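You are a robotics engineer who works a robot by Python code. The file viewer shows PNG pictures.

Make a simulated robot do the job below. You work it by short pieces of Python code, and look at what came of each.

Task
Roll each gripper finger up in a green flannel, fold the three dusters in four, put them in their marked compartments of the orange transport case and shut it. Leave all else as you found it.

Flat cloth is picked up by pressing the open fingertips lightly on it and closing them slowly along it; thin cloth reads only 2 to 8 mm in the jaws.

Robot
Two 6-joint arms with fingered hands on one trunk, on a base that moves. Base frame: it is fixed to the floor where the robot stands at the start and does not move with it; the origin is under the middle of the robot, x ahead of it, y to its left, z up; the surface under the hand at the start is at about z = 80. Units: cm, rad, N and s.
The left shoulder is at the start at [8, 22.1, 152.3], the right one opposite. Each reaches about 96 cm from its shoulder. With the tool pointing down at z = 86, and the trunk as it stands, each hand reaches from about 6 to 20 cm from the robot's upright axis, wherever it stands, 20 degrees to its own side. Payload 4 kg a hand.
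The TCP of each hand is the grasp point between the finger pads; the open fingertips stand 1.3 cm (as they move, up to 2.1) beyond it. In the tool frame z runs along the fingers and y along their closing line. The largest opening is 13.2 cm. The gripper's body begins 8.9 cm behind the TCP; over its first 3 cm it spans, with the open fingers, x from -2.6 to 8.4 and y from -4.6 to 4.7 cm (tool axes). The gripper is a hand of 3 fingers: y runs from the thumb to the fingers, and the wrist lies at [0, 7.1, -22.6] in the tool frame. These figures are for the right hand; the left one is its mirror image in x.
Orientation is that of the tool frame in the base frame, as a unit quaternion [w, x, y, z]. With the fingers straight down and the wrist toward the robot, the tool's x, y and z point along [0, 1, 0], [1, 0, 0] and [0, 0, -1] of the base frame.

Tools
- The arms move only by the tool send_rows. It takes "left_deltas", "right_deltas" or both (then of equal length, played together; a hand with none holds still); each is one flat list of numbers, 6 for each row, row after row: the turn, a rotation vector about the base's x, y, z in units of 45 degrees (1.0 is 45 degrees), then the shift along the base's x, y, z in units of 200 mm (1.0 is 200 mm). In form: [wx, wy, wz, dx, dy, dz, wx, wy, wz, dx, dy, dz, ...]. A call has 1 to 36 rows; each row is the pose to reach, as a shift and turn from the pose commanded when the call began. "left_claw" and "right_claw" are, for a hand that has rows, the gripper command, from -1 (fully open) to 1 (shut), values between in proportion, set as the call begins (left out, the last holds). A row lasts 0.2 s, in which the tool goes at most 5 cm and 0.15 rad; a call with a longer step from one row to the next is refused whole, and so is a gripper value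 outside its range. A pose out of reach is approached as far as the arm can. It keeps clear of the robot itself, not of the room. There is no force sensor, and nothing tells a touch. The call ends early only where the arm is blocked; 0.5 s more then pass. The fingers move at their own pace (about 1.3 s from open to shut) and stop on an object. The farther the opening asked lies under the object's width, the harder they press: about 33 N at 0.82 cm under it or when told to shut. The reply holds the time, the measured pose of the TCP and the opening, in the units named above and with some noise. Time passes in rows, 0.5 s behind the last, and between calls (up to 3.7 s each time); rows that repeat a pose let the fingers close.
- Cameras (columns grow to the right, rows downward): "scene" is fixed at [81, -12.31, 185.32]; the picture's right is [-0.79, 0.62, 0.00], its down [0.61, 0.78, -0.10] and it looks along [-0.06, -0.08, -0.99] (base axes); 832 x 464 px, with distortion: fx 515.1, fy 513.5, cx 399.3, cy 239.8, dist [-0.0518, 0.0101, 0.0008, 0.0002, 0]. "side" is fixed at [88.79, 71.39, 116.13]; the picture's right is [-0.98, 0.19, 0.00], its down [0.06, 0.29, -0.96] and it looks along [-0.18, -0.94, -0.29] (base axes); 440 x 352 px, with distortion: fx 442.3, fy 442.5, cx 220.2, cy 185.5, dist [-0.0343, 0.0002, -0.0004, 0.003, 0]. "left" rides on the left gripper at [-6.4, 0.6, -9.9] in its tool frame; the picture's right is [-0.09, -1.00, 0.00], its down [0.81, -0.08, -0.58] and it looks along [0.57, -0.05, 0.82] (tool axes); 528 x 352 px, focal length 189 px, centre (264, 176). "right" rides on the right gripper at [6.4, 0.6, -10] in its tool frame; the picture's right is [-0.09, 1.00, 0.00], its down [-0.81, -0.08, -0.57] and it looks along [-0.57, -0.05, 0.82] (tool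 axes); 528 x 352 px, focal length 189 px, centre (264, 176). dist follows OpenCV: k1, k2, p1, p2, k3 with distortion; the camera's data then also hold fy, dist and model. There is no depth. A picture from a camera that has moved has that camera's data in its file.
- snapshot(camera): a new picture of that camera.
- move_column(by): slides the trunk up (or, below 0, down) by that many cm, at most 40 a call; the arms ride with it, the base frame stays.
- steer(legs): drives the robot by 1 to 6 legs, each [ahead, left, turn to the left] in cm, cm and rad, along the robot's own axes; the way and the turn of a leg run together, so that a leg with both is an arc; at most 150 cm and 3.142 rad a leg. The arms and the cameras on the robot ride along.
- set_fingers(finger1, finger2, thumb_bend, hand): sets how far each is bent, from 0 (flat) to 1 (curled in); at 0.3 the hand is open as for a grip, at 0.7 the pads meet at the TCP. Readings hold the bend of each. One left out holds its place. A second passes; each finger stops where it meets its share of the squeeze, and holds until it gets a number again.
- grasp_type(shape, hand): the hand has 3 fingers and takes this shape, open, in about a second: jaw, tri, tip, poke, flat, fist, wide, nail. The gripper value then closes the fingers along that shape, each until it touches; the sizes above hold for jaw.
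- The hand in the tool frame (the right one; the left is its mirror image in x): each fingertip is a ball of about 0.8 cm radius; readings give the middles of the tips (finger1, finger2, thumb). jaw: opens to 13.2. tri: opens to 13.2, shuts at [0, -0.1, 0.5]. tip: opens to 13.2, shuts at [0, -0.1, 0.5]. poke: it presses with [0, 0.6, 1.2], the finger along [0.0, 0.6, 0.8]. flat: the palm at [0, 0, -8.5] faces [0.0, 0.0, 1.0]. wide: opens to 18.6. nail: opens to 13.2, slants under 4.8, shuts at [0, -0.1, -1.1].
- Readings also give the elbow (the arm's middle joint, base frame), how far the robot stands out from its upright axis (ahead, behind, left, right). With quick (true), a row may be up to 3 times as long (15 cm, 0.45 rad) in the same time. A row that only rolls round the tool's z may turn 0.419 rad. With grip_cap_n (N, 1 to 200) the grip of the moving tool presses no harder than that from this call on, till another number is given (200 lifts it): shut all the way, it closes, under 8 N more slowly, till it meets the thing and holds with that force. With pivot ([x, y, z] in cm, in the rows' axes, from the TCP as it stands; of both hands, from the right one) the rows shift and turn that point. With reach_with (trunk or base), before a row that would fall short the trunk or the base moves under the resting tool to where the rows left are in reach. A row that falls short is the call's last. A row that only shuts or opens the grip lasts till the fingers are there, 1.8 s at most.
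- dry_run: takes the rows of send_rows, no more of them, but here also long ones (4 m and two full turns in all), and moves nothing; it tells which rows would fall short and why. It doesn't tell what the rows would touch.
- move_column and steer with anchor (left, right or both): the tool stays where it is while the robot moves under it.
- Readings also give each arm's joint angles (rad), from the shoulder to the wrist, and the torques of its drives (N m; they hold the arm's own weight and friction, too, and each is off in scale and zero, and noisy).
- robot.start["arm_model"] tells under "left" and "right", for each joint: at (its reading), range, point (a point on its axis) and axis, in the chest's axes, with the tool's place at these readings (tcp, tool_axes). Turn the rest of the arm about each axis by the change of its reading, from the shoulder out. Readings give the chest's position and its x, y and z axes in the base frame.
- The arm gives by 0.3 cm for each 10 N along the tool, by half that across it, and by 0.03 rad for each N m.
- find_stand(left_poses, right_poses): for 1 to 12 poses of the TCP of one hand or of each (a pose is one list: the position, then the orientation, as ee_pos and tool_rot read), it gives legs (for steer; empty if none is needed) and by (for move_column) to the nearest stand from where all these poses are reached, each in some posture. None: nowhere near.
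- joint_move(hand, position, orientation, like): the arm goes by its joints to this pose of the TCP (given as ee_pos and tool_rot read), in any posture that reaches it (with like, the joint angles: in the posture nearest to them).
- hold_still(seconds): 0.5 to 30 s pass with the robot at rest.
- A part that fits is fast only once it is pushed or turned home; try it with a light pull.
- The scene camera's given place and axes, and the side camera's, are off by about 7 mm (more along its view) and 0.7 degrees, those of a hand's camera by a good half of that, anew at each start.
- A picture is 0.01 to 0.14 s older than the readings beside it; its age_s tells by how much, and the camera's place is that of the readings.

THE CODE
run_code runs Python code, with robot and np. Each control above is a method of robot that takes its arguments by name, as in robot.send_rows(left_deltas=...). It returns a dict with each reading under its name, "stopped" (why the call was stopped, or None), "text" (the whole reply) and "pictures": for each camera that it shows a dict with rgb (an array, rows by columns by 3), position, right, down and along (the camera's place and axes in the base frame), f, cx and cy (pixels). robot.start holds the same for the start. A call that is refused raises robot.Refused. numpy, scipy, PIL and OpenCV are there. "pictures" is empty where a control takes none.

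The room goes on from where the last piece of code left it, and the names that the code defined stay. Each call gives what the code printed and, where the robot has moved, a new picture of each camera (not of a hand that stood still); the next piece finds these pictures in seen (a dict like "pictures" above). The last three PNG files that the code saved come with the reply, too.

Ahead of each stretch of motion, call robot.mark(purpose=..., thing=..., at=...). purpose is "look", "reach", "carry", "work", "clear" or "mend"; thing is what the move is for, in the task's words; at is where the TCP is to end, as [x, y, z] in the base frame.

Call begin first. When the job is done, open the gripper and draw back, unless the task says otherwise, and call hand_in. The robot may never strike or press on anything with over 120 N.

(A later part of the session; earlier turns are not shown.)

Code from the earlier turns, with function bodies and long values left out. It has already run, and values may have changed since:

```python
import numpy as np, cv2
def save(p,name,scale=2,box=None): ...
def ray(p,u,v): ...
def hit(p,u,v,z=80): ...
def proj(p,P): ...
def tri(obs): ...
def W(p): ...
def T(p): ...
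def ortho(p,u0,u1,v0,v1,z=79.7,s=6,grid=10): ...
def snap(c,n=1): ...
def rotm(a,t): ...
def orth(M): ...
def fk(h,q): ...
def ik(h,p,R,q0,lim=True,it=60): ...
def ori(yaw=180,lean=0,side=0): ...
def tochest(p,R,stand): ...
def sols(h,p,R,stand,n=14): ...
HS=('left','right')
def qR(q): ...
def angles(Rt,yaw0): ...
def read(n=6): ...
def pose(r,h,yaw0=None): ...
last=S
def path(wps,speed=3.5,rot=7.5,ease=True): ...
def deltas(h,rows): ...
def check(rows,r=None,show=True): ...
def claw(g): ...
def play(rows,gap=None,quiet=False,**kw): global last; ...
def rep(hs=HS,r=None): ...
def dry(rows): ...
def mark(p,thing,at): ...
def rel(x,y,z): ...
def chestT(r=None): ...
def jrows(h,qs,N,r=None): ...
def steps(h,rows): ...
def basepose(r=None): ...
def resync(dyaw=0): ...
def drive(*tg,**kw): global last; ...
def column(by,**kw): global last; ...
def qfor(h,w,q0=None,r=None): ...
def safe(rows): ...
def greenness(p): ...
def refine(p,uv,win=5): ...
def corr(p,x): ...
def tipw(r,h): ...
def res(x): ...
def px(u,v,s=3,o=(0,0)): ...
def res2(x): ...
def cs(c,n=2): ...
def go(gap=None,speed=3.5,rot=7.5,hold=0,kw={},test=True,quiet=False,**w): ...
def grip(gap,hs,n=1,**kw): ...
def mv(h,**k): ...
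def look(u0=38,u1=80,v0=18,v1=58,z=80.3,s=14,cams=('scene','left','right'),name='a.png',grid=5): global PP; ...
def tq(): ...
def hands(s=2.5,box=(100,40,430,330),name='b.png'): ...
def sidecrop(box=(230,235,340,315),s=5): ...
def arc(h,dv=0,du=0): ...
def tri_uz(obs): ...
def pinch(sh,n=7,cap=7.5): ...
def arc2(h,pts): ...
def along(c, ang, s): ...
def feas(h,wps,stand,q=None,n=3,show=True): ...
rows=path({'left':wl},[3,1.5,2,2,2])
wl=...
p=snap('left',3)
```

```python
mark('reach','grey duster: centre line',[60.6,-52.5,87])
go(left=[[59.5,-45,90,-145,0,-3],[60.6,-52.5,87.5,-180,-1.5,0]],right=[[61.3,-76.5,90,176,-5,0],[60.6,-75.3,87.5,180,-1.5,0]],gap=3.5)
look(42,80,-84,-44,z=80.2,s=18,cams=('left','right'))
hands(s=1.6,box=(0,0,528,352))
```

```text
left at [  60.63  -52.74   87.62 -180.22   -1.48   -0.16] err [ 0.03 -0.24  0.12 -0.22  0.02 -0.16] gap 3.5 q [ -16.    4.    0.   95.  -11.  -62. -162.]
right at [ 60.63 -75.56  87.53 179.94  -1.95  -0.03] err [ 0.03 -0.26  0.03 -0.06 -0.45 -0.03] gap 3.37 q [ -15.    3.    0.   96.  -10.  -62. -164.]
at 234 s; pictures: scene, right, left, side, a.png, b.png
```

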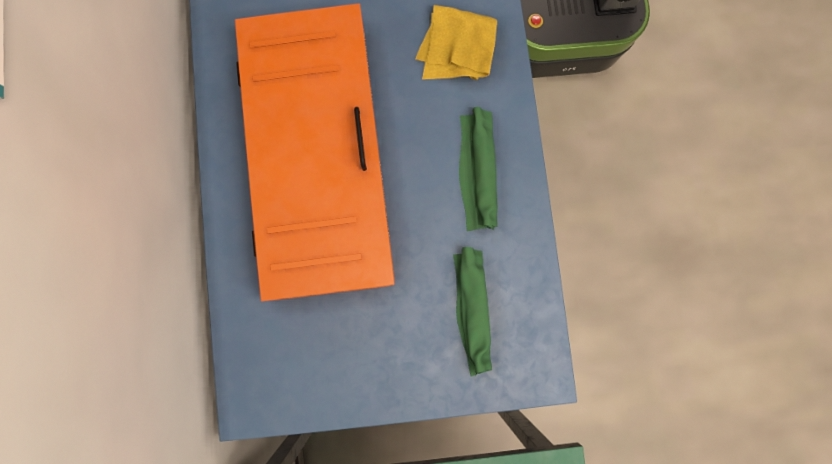

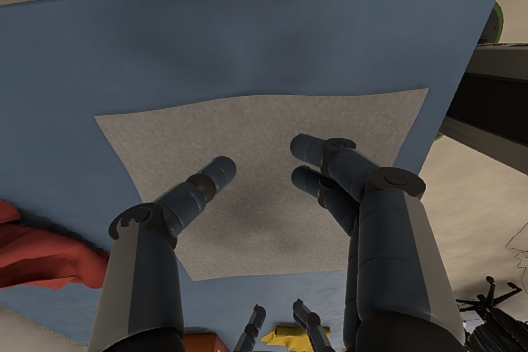

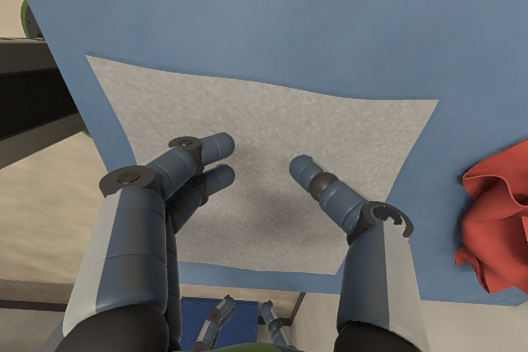

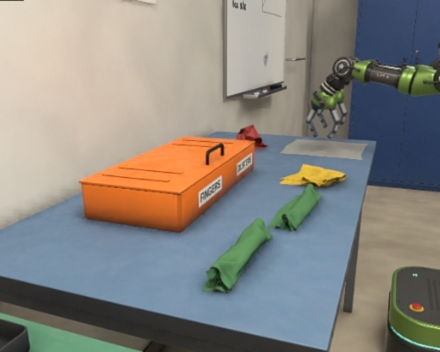

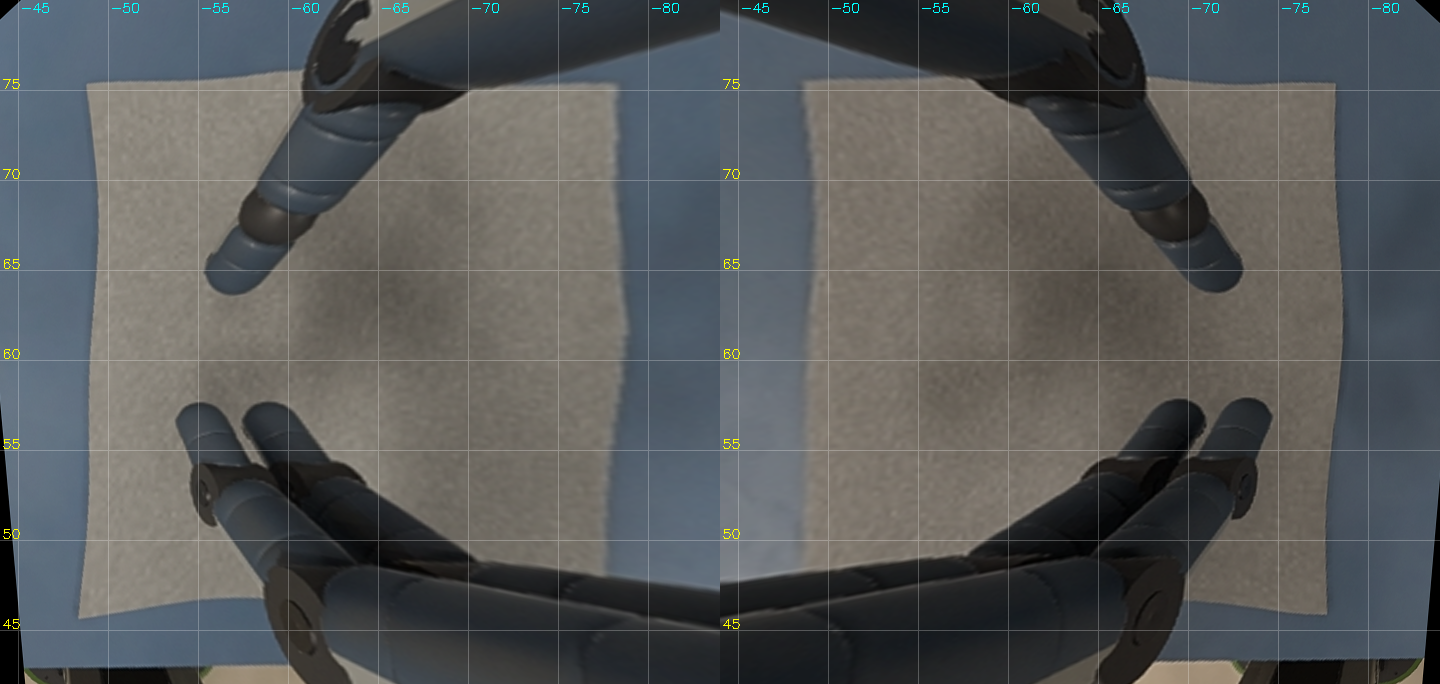

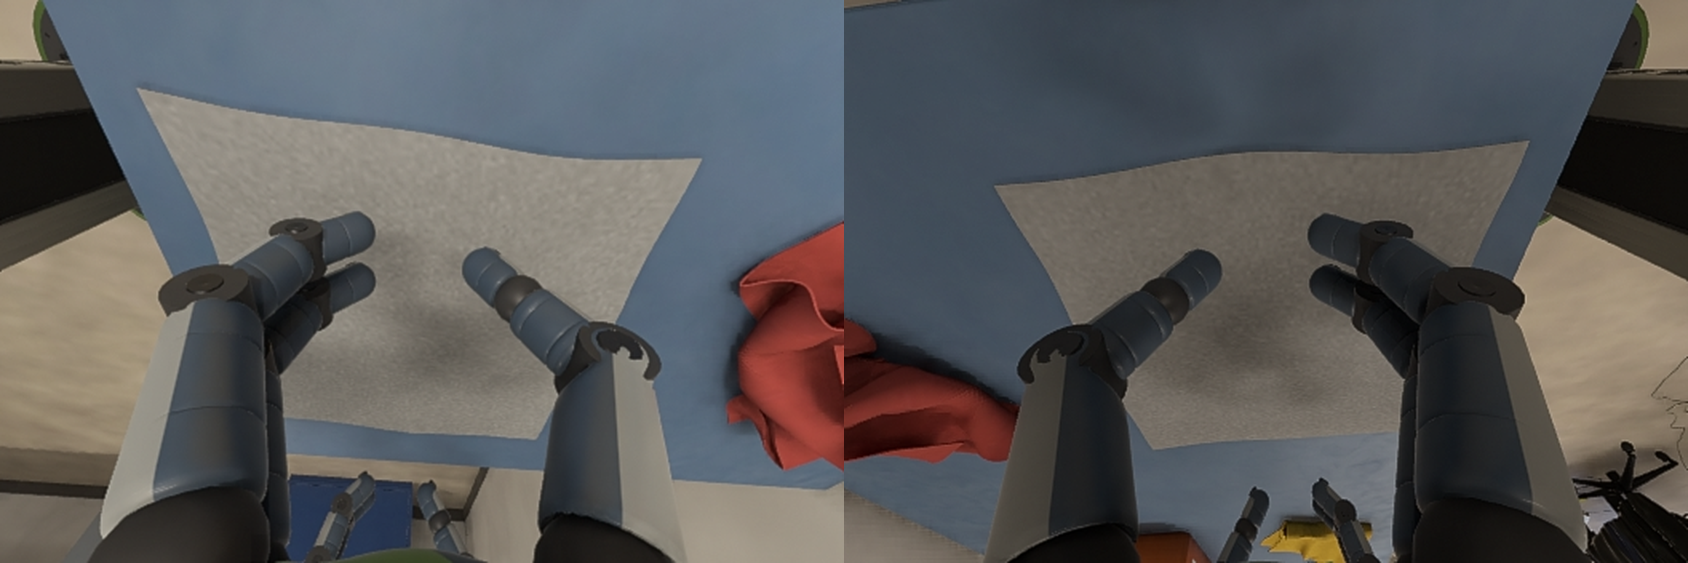

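```python
mark('work','grey duster: first fold',[60.6,-52,98])
go(left=[mv('left',u=60.62,v=-51.8,z=82.4),mv('left',u=60.62,v=-51.8,z=81.2)],right=[mv('right',u=60.55,v=-75.4,z=82.4),mv('right',u=60.55,v=-75.4,z=81.2)],speed=[2.2,0.7],hold=1)
tq()
grip(0,HS,n=6,grip_cap_n=7.5)
go(left=[mv('left',z=82.2),mv('left',z=86,lean=0)],right=[mv('right',z=82.2),mv('right',z=86,lean=0)],speed=[0.5,1.5],kw={'grip_cap_n':14})
look(42,80,-84,-44,z=80.2,s=18,cams=('left','right'))
hands(s=1.6,box=(0,0,528,352))
```

```text
left at [  60.78  -52.02   81.64 -180.06   -1.07   -0.2 ] err [ 0.16 -0.22  0.44 -0.06  0.43 -0.2 ] gap 3.53 q [ -15.    4.    0.   85.  -12.  -52. -161.]
right at [ 60.64 -75.73  81.43 179.94  -1.07  -0.2 ] err [ 0.09 -0.33  0.23 -0.06  0.43 -0.2 ] gap 3.4 q [ -14.    3.    0.   85.  -12.  -51. -161.]
tq [ 0.79  4.77 -0.17  8.56  0.09  0.33  0.36] [-0.3   7.7  -0.4   2.3  -0.2  -0.14  0.08]
tips [-1.17  2.57  0.51  1.19  2.46  0.52  0.   -2.62  0.33] [ 1.2   2.47  0.47 -1.23  2.52  0.65  0.03 -2.61  0.4 ]
left at [  60.88  -52.02   81.63 -180.06   -1.12   -0.1 ] err [ 0.26 -0.22  0.43 -0.06  0.38 -0.1 ] gap 0.01 q [ -15.    4.    0.   85.  -12.  -52. -161.]
right at [ 60.55 -75.62  81.72 179.94  -1.33  -0.21] err [-0.   -0.22  0.52 -0.06  0.17 -0.21] gap 0.0 q [ -14.    4.    0.   85.  -11.  -52. -161.]
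left at [  60.69  -52.15   86.01 -180.06   -0.31    0.09] err [ 0.07 -0.35  0.01 -0.06 -0.31  0.09] gap 0.01 q [ -15.    3.    0.   94.  -11.  -58. -162.]
right at [ 60.64 -75.81  86.06 180.04  -0.05  -0.16] err [ 0.09 -0.41  0.06  0.04 -0.05 -0.16] gap 0.0 q [ -15.    2.    0.   94.  -11.  -58. -163.]
at 240 s; pictures: scene, right, left, side, a.png, b.png
```

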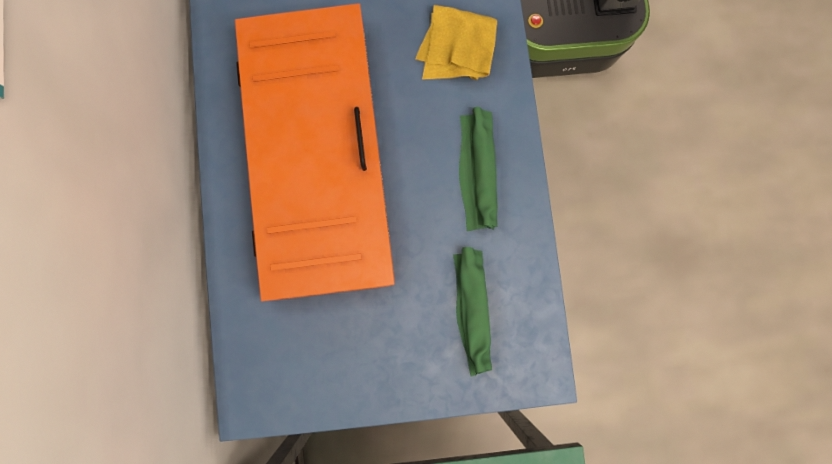

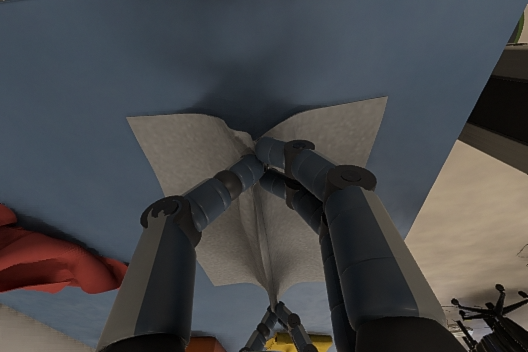

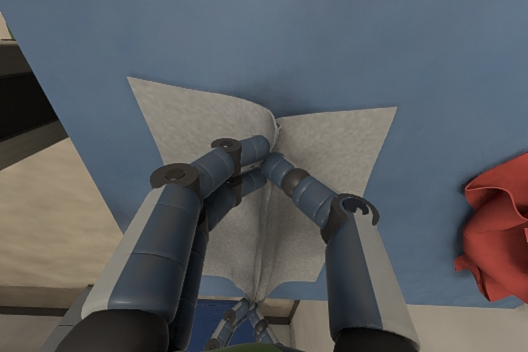

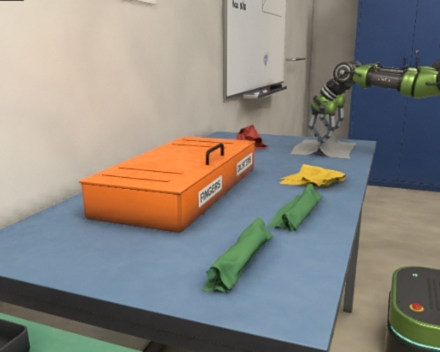

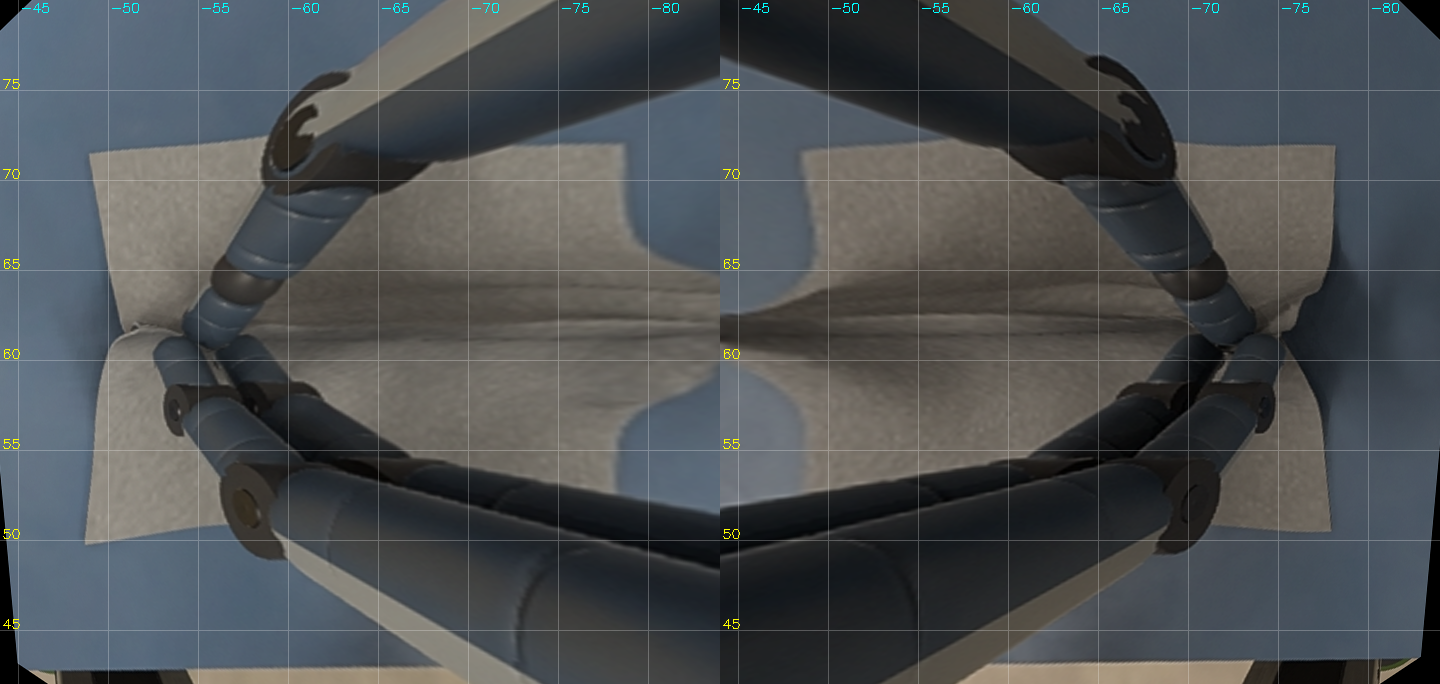

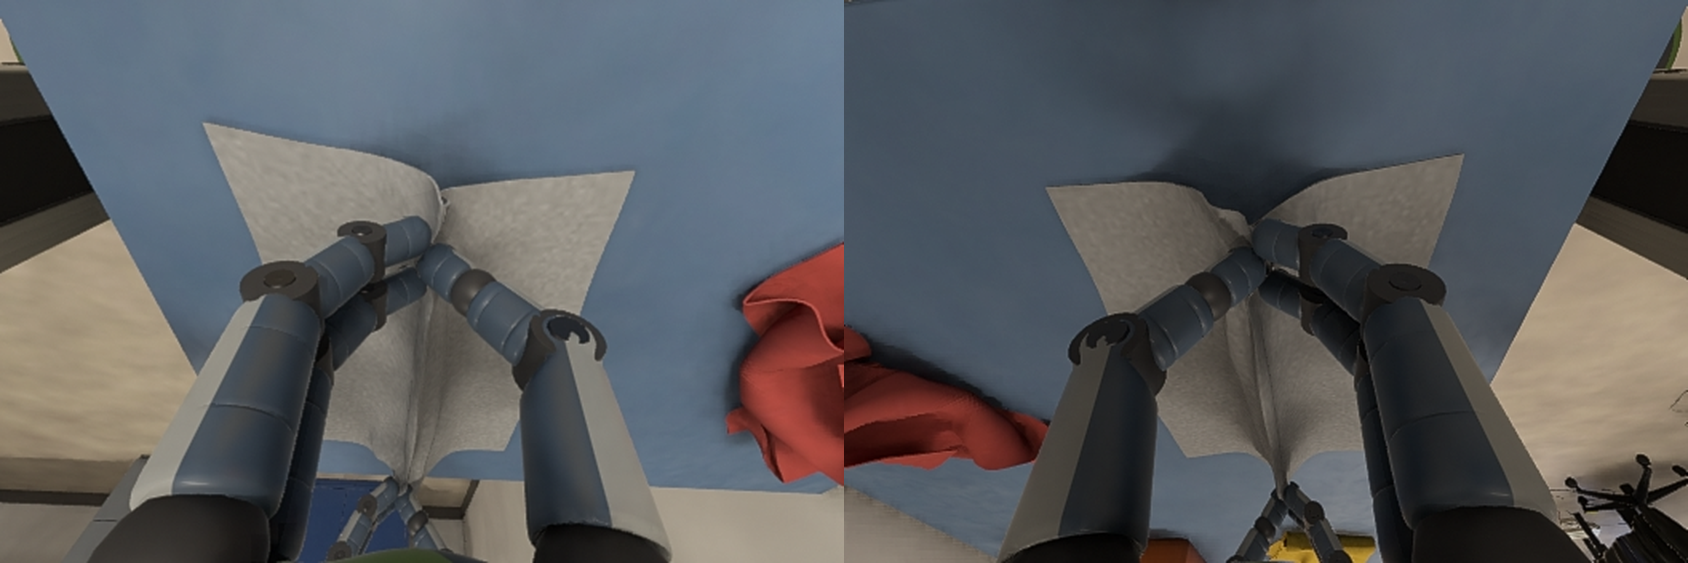

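```python
pts=[(63,93,0),(66.5,97.8,0),(65.5,94.8,4),(61.5,90,13),(55.5,84.6,22),(50.8,82.2,27)]
mark('work','grey duster: first fold',[50.8,-51.8,82.2])
go(left=arc2('left',pts),right=arc2('right',pts),speed=[2.5,2,1.5,2,2,1.6])
look(42,80,-84,-44,z=80.4,s=18,cams=('left','right'))
hands(s=1.6,box=(0,0,528,352))
```

```text
left at [  50.75  -51.96   82.35 -180.08   26.84   -0.26] err [-0.05 -0.16  0.15 -0.08 -0.16 -0.26] gap 0.01 q [ -28.  -23.    0.  101.  -63.  -30. -109.]
right at [ 50.64 -75.69  82.31 180.24  27.06  -0.07] err [-0.16 -0.29  0.11  0.24  0.06 -0.07] gap 0.0 q [ -28.  -23.    0.  101.  -64.  -28. -108.]
at 245 s; pictures: scene, right, left, side, a.png, b.png
```

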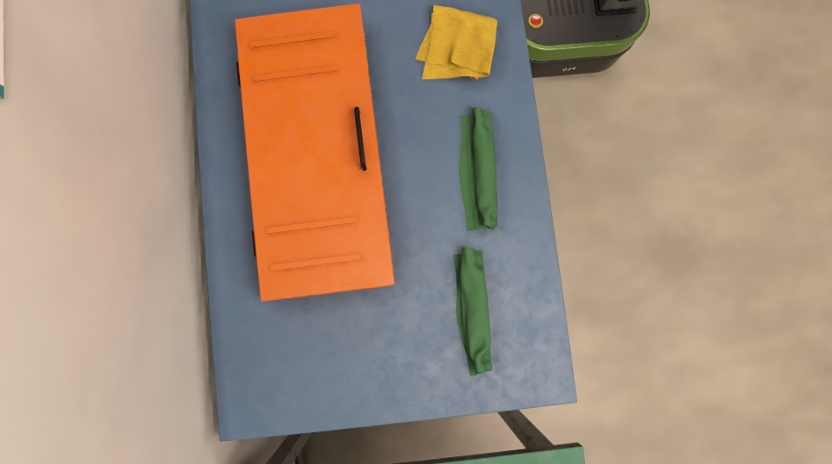

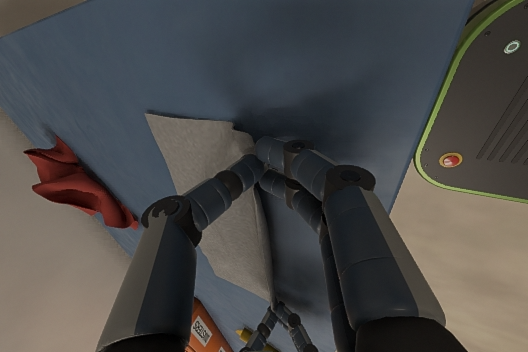

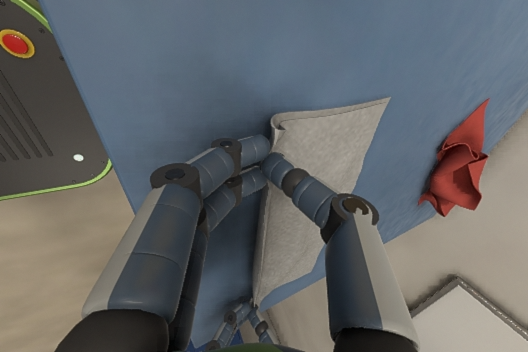

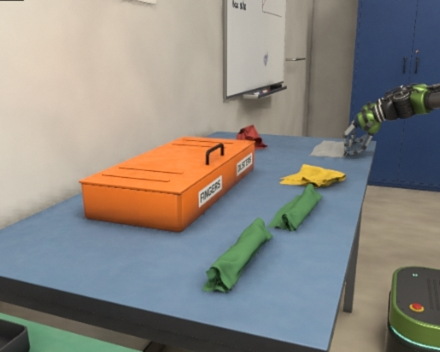

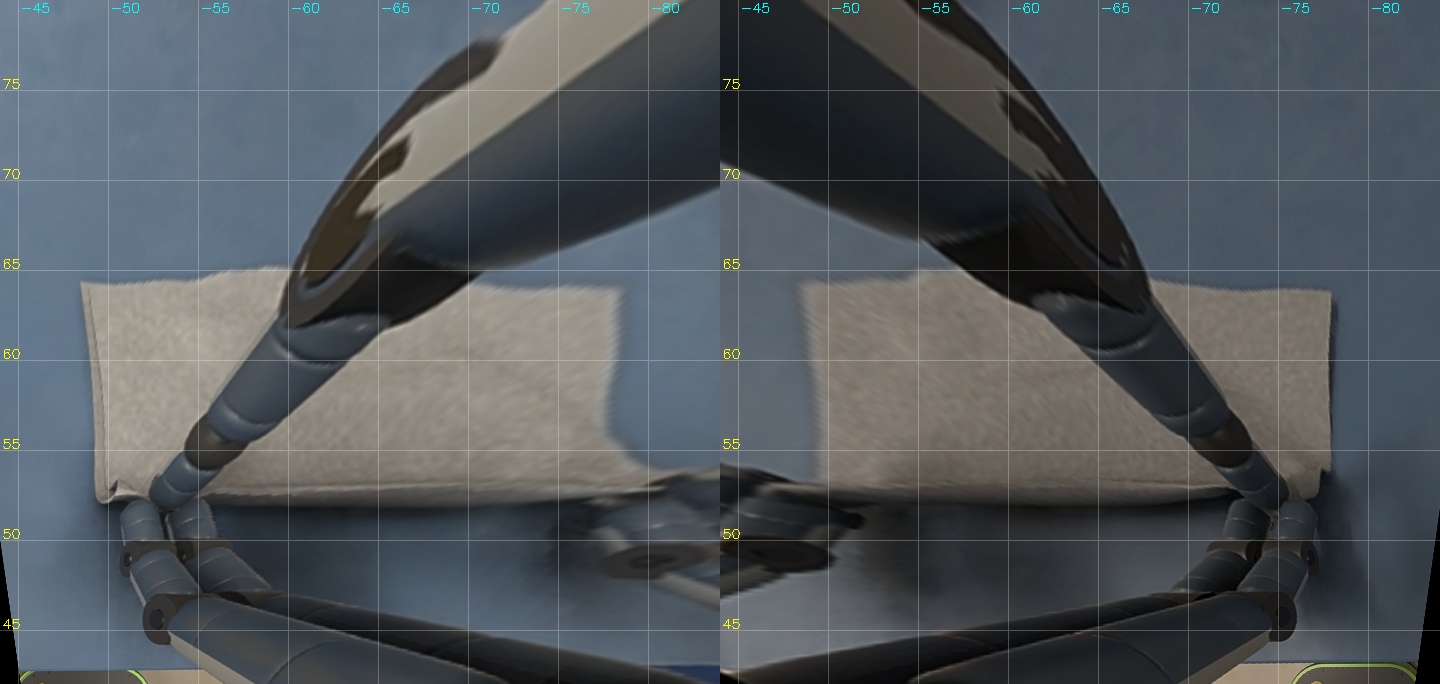

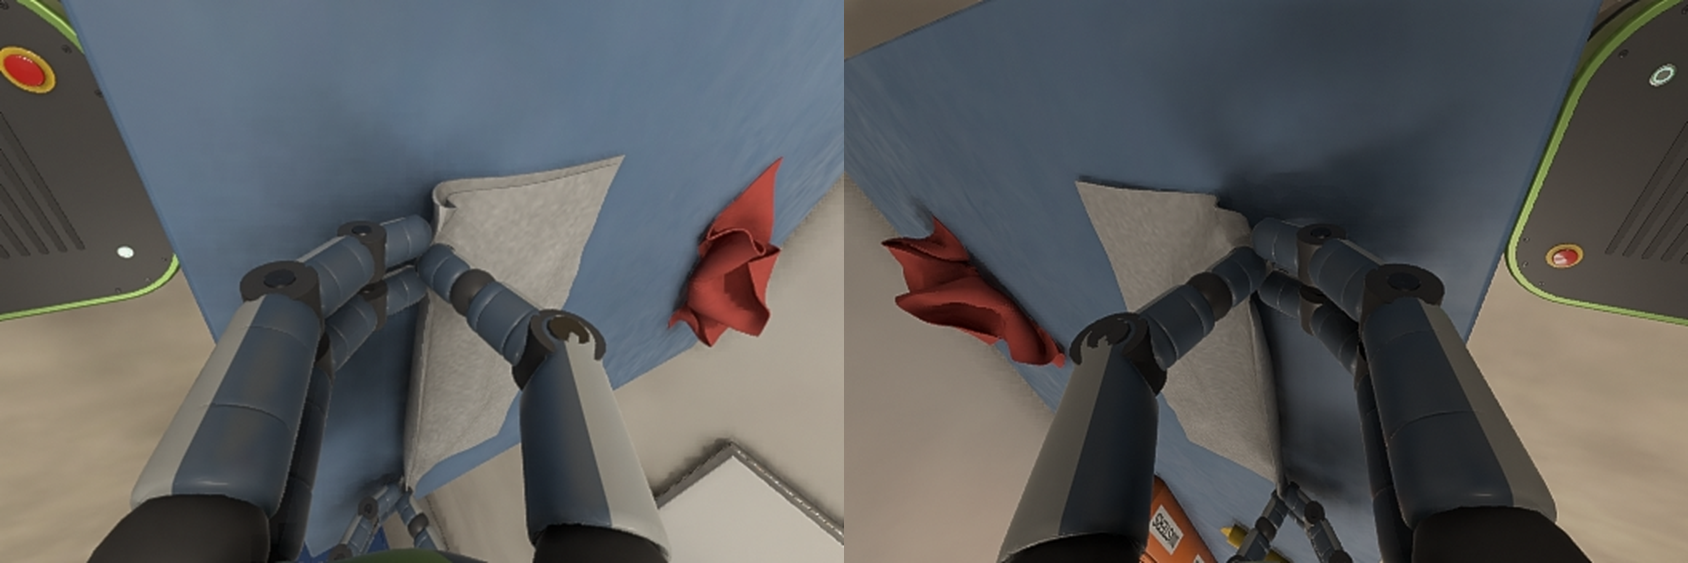

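```python
mark('clear','grey duster',[48,-52,88])
go(left=[mv('left',du=-0.5,dz=0.1)],right=[mv('right',du=-0.5,dz=0.1)],gap=2.6,hold=1)
pts=[(47.5,84,24),(48,89,10)]
go(left=arc2('left',pts),right=arc2('right',pts),speed=[1.6,3])
look(42,70,-84,-44,z=80.4,s=18,cams=('left','right'))
hands(s=1.6,box=(0,0,528,352))
q0=np.array(last['left_joint angles'])
for zc in (148,150,152,154):
    feas('left',[[50,-55,89+zc-146,-170,5,0],[57,-63.5,88,-95,0,0],[57,-63.5,81.3,-90,0,1.5],[57,-63.5,90,-90,0,0]],(6.82,-63.79,0,zc))
    for yw in (-100,-115,-130):
        feas('left',[[57,-63.5,90,-90,0,0],[57,-63.5,96,yw,0,0]],(6.82,-63.79,0,zc),q=np.radians([-30,15,0,70,-20,-100,-60]))
```

```text
left at [  50.37  -51.98   82.43 -179.85   26.72   -0.37] err [ 0.07 -0.18  0.13  0.15 -0.28 -0.37] gap 2.66 q [ -29.  -23.    0.  102.  -63.  -30. -108.]
right at [ 50.11 -75.72  82.36 180.11  27.02   0.07] err [-0.19 -0.32  0.06  0.11  0.02  0.07] gap 2.62 q [ -28.  -24.    0.  102.  -64.  -29. -107.]
left at [  47.99  -52.07   89.2  -180.08   10.17   -0.15] err [-0.01 -0.27  0.2  -0.08  0.17 -0.15] gap 2.65 q [ -25.  -21.    0.  118.  -25.  -52. -148.]
right at [ 47.83 -75.57  89.14 179.92  10.07  -0.21] err [-0.17 -0.17  0.14 -0.08  0.07 -0.21] gap 2.63 q [ -25.  -21.    0.  119.  -24.  -52. -148.]
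left (6.82, -63.79, 0, 148) err 0.0 at 0.3 qmin [ -35.  -12.    0.   55.  -41. -114. -137.] qmax [-29.  23.   0. 112. -29. -65. -55.]
left (6.82, -63.79, 0, 148) err 1.23 at 1.0 qmin [ -35.   19.    0.   73.  -41. -115.  -80.] qmax [ -34.   21.    0.   85.  -35. -114.  -64.]
left (6.82, -63.79, 0, 148) err 0.0 at 0.3 qmin [ -36.   16.    0.   73.  -42. -114.  -92.] qmax [ -34.   21.    0.   89.  -35. -109.  -64.]
left (6.82, -63.79, 0, 148) err 0.01 at 0.3 qmin [ -36.   14.    0.   73.  -41. -114. -104.] qmax [ -34.   21.    0.   93.  -35. -100.  -64.]
left (6.82, -63.79, 0, 150) err 0.0 at 0.3 qmin [ -35.  -12.    0.   48.  -41. -111. -137.] qmax [-29.  25.   0. 112. -29. -65. -53.]
left (6.82, -63.79, 0, 150) err 0.0 at 0.3 qmin [ -35.   19.    0.   69.  -40. -114.  -77.] qmax [ -35.   21.    0.   82.  -35. -111.  -62.]
left (6.82, -63.79, 0, 150) err 0.0 at 0.3 qmin [ -36.   16.    0.   69.  -41. -111.  -90.] qmax [ -35.   21.    0.   86.  -35. -106.  -62.]
left (6.82, -63.79, 0, 150) err 0.01 at 0.3 qmin [ -36.   13.    0.   69.  -41. -111. -102.] qmax [-35.  21.   0.  90. -35. -98. -62.]
left (6.82, -63.79, 0, 152) err 0.01 at 2.3 qmin [ -35.  -12.    0.   40.  -41. -108. -137.] qmax [-29.  27.   0. 112. -29. -65. -50.]
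left (6.82, -63.79, 0, 152) err 0.0 at 0.3 qmin [ -35.   19.    0.   65.  -39. -112.  -75.] qmax [ -35.   21.    0.   79.  -34. -108.  -60.]
left (6.82, -63.79, 0, 152) err 0.0 at 0.3 qmin [ -36.   16.    0.   65.  -40. -108.  -87.] qmax [ -35.   21.    0.   83.  -34. -104.  -60.]
left (6.82, -63.79, 0, 152) err 0.01 at 0.3 qmin [ -36.   13.    0.   65.  -40. -108.  -99.] qmax [-35.  21.   0.  87. -34. -95. -60.]
left (6.82, -63.79, 0, 154) err 0.01 at 2.7 qmin [ -35.  -12.    0.   29.  -41. -105. -137.] qmax [-29.  31.   0. 112. -29. -65. -47.]
left (6.82, -63.79, 0, 154) err 0.0 at 0.3 qmin [ -35.   19.    0.   60.  -38. -109.  -73.] qmax [ -35.   22.    0.   75.  -33. -105.  -58.]
left (6.82, -63.79, 0, 154) err 0.0 at 0.3 qmin [ -36.   16.    0.   60.  -40. -105.  -85.] qmax [ -35.   22.    0.   80.  -33. -101.  -58.]
left (6.82, -63.79, 0, 154) err 0.01 at 0.3 qmin [ -36.   13.    0.   60.  -40. -105.  -97.] qmax [-35.  22.   0.  84. -33. -93. -58.]
at 248 s; pictures: scene, right, left, side, a.png, b.png
```

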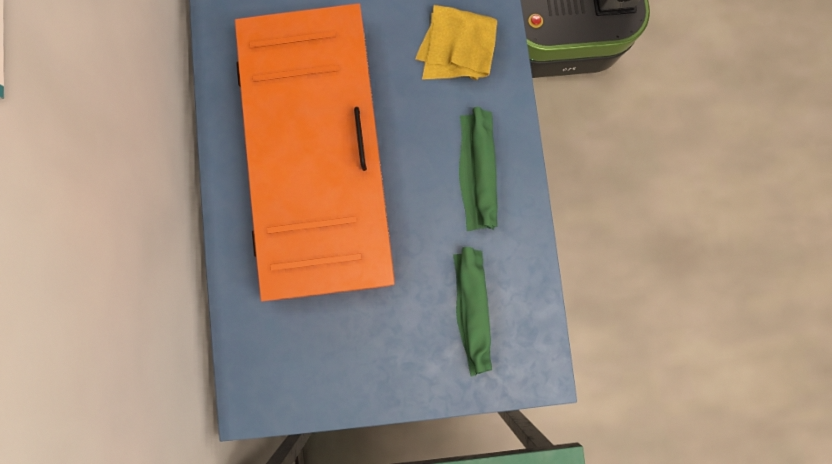

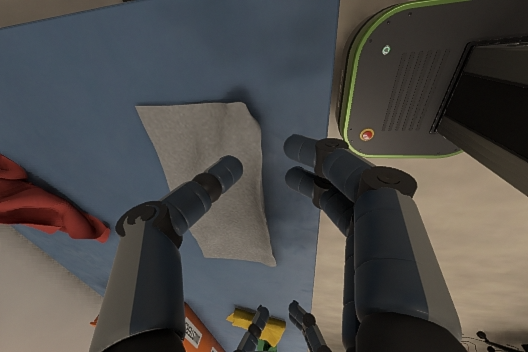

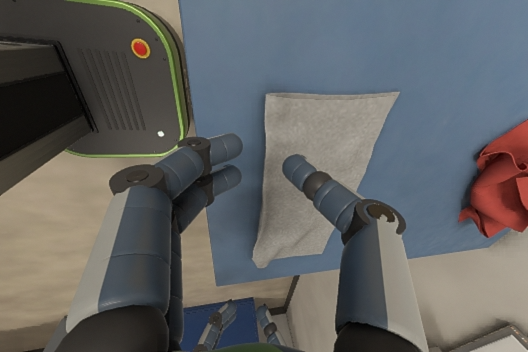

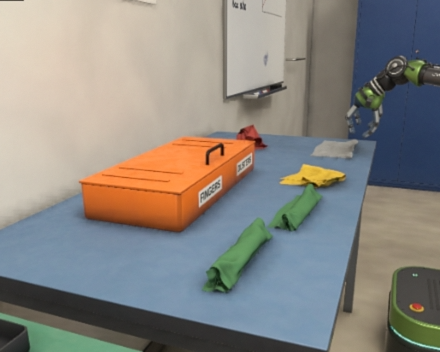

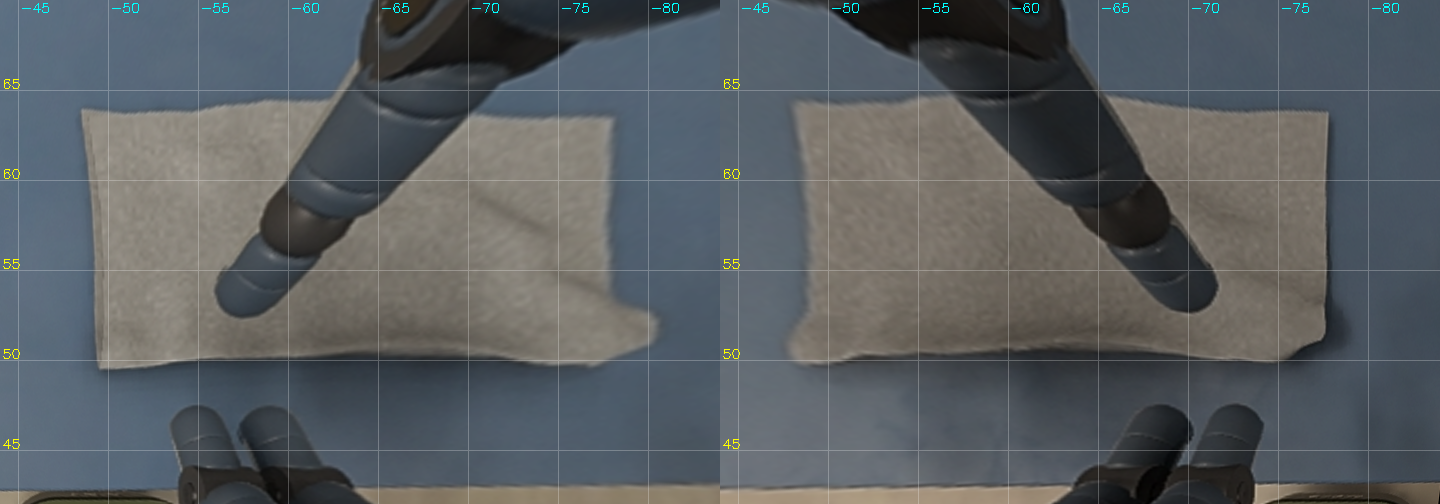

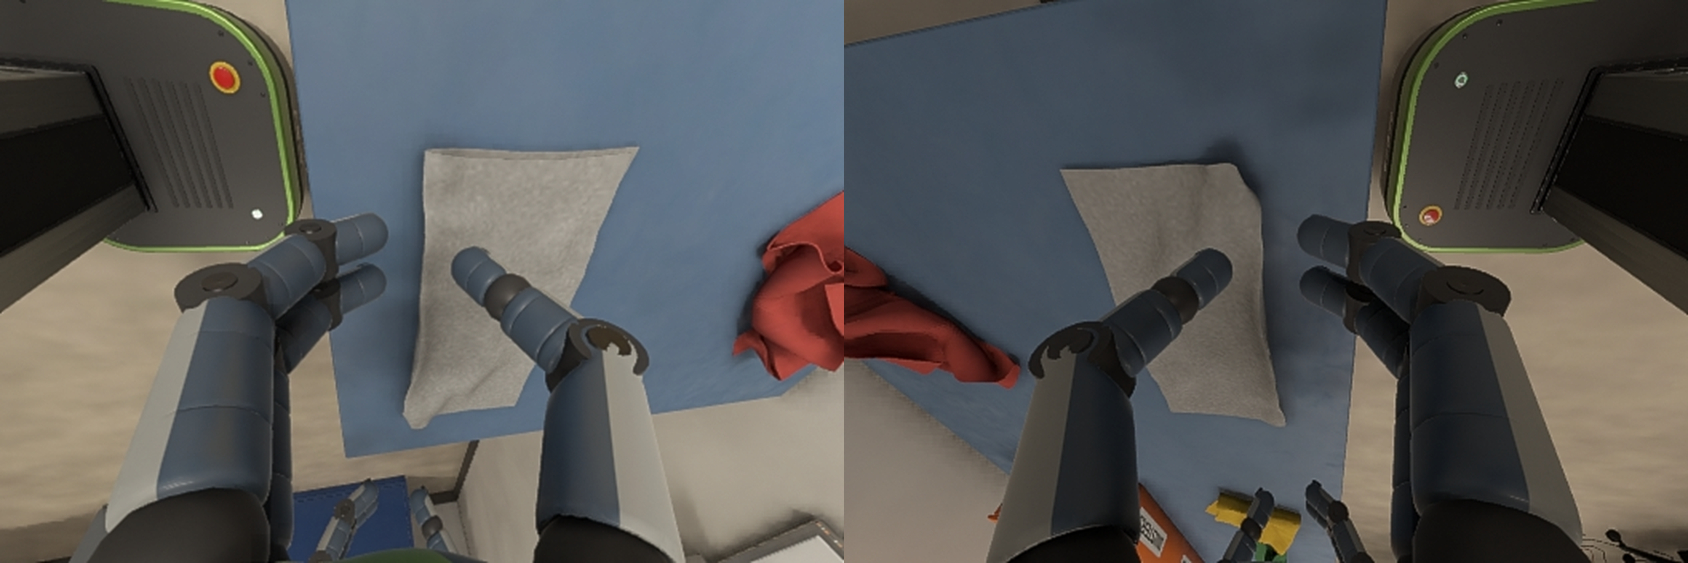

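```python
mark('reach','grey duster: centre line for the second fold',[57,-63.3,85])
column(6.0)
go(left=[[53,-57,92,-135,3,0],[56.9,-63.15,85,-90,0,1.5]],right=[[54,-86,96,168,5,0],[62,-90,96,160,0,0]],gap={'left':6.5,'right':3.5});tq()
look(42,70,-84,-44,z=80.4,s=18,cams=('left','right'))
hands(s=1.6,box=(0,0,528,352))
```

```text
None chest [  7.17 -63.76 151.92]
left at [ 56.89 -63.26  84.95 -90.     0.05   1.42] err [-0.01 -0.11 -0.05 -0.    0.05 -0.08] gap 6.44 q [ -34.   22.    0.   56.  -32. -100.  -56.]
right at [ 62.03 -90.09  95.93 160.11  -0.07   0.09] err [ 0.03 -0.09 -0.07  0.11 -0.07  0.09] gap 3.45 q [   3.    3.    0.  100.  -12.  -65. -161.]
tq [ 0.69 10.14  0.11 10.38 -0.07 -0.05  0.2 ] [-1.56 11.66 -0.4   4.79 -0.25  0.38  0.14]
tips [-1.2   3.98  0.48  1.16  4.07  0.56  0.04 -4.04  0.4 ] [ 1.21  2.5   0.53 -1.27  2.53  0.56  0.   -2.69  0.4 ]
at 253 s; pictures: scene, right, left, side, a.png, b.png
```

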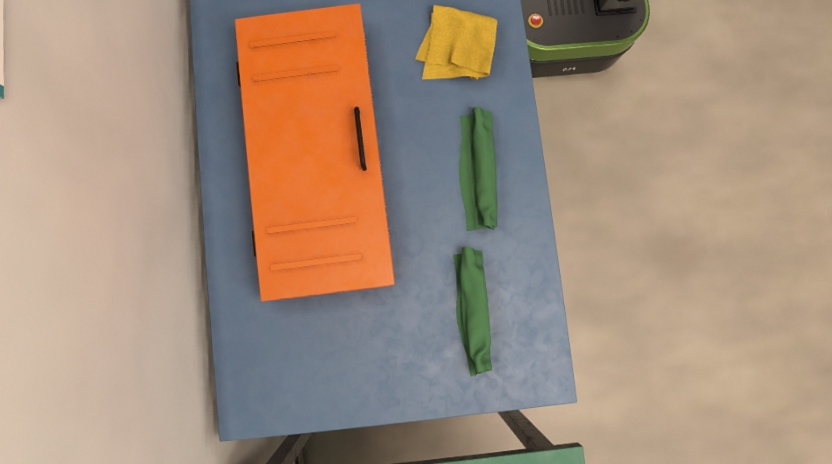

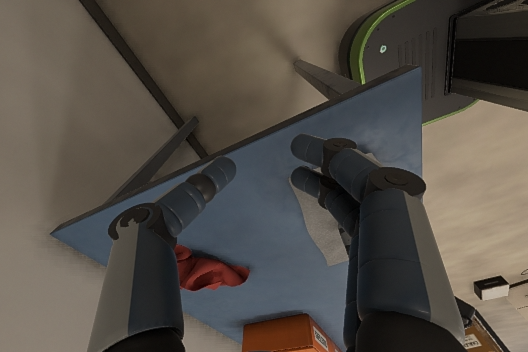

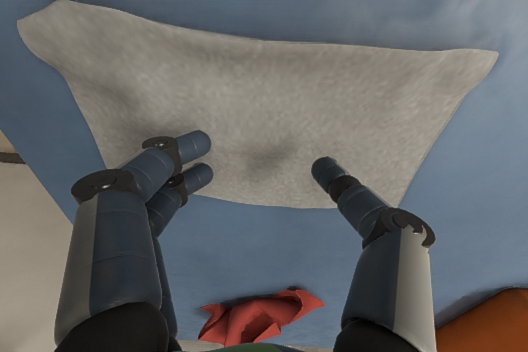

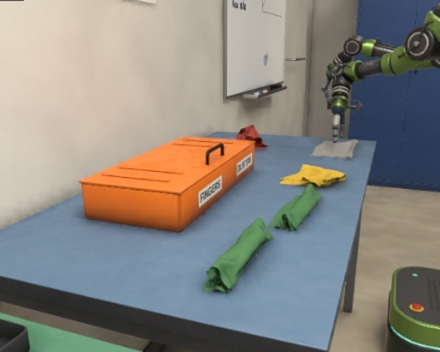

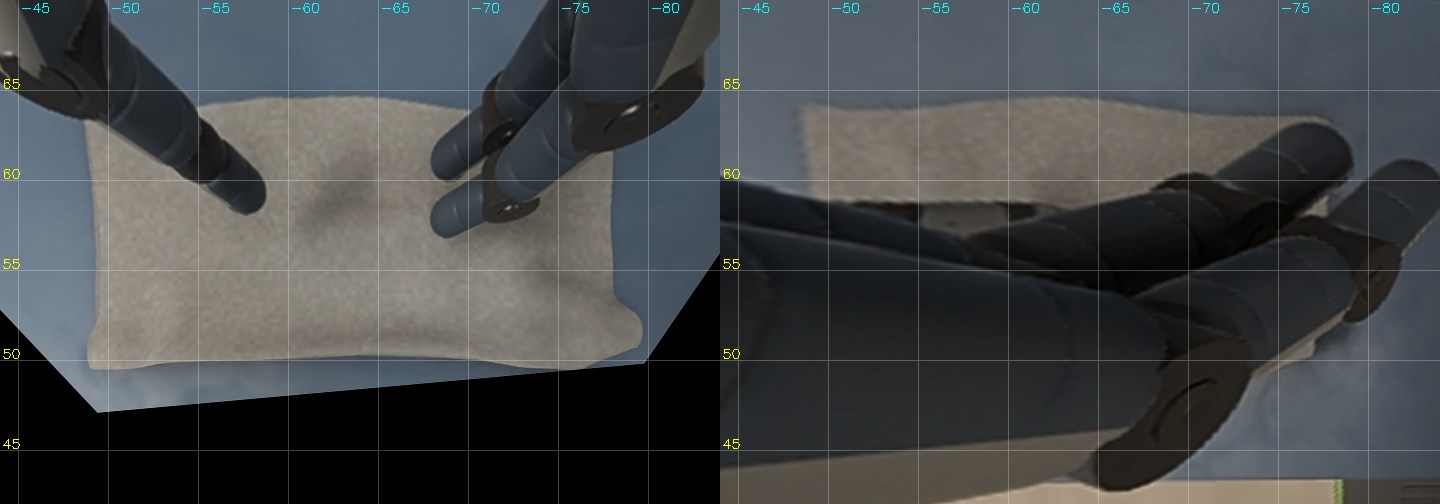

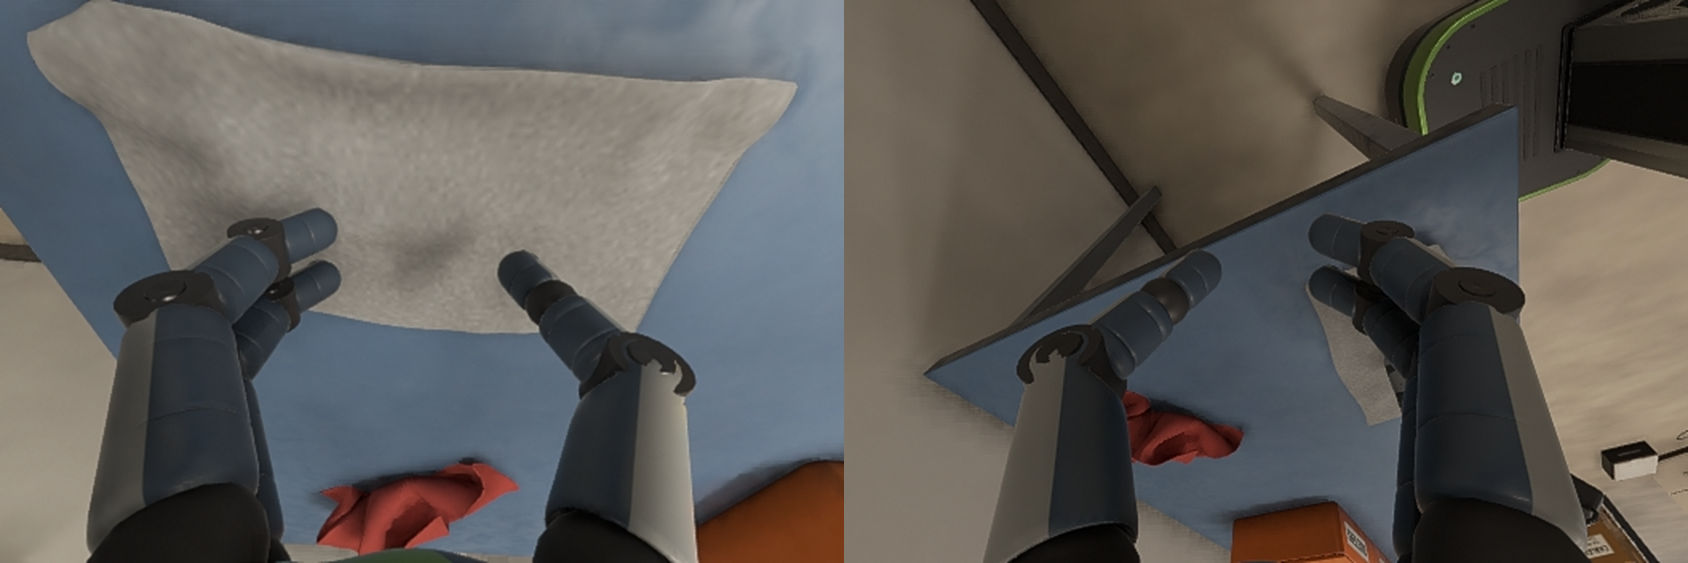

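```python
mark('work','grey duster: second fold',[57,-63.3,96])
go(left=[mv('left',u=57.05,v=-63.35,z=82.4,side=1),mv('left',u=57.05,v=-63.35,z=81.3,side=1)],speed=[1.8,0.7],hold=1)
tq()
grip(0,['left'],n=8,grip_cap_n=7.5)
go(left=[mv('left',z=82.3),mv('left',z=87,side=0)],speed=[0.5,1.5],kw={'grip_cap_n':15})
look(42,70,-84,-44,z=80.4,s=18,cams=('left','right'))
hands(s=1.6,box=(0,0,528,352))
p=snap('side',4);save(p,'c.png',10,(300,115,375,170))
```

```text
left at [ 56.97 -63.65  81.43 -89.97  -0.06   0.61] err [-0.08 -0.3   0.13  0.03 -0.06 -0.39] gap 6.45 q [-34.  27.   0.  42. -32. -93. -50.]
tq [0.85 9.47 0.17 8.15 0.22 0.73 0.3 ] [-1.12 11.64 -0.35  4.76 -0.14  0.42  0.11]
tips [-1.2   3.98  0.48  1.16  4.07  0.56 -0.02 -4.12  0.41] [ 1.21  2.5   0.53 -1.27  2.53  0.56  0.   -2.69  0.4 ]
left at [ 57.23 -63.59  81.6  -90.11   0.03   0.94] err [ 0.18 -0.24  0.3  -0.11  0.03 -0.06] gap 2.51 q [-34.  27.   0.  42. -32. -93. -50.]
left at [ 57.05 -63.33  87.   -90.11  -0.05   0.25] err [ 0.    0.02  0.   -0.11 -0.05  0.25] gap 0.61 q [ -34.   22.    0.   60.  -33. -104.  -57.]
at 260 s; pictures: scene, left, side, a.png, b.png, c.png
```

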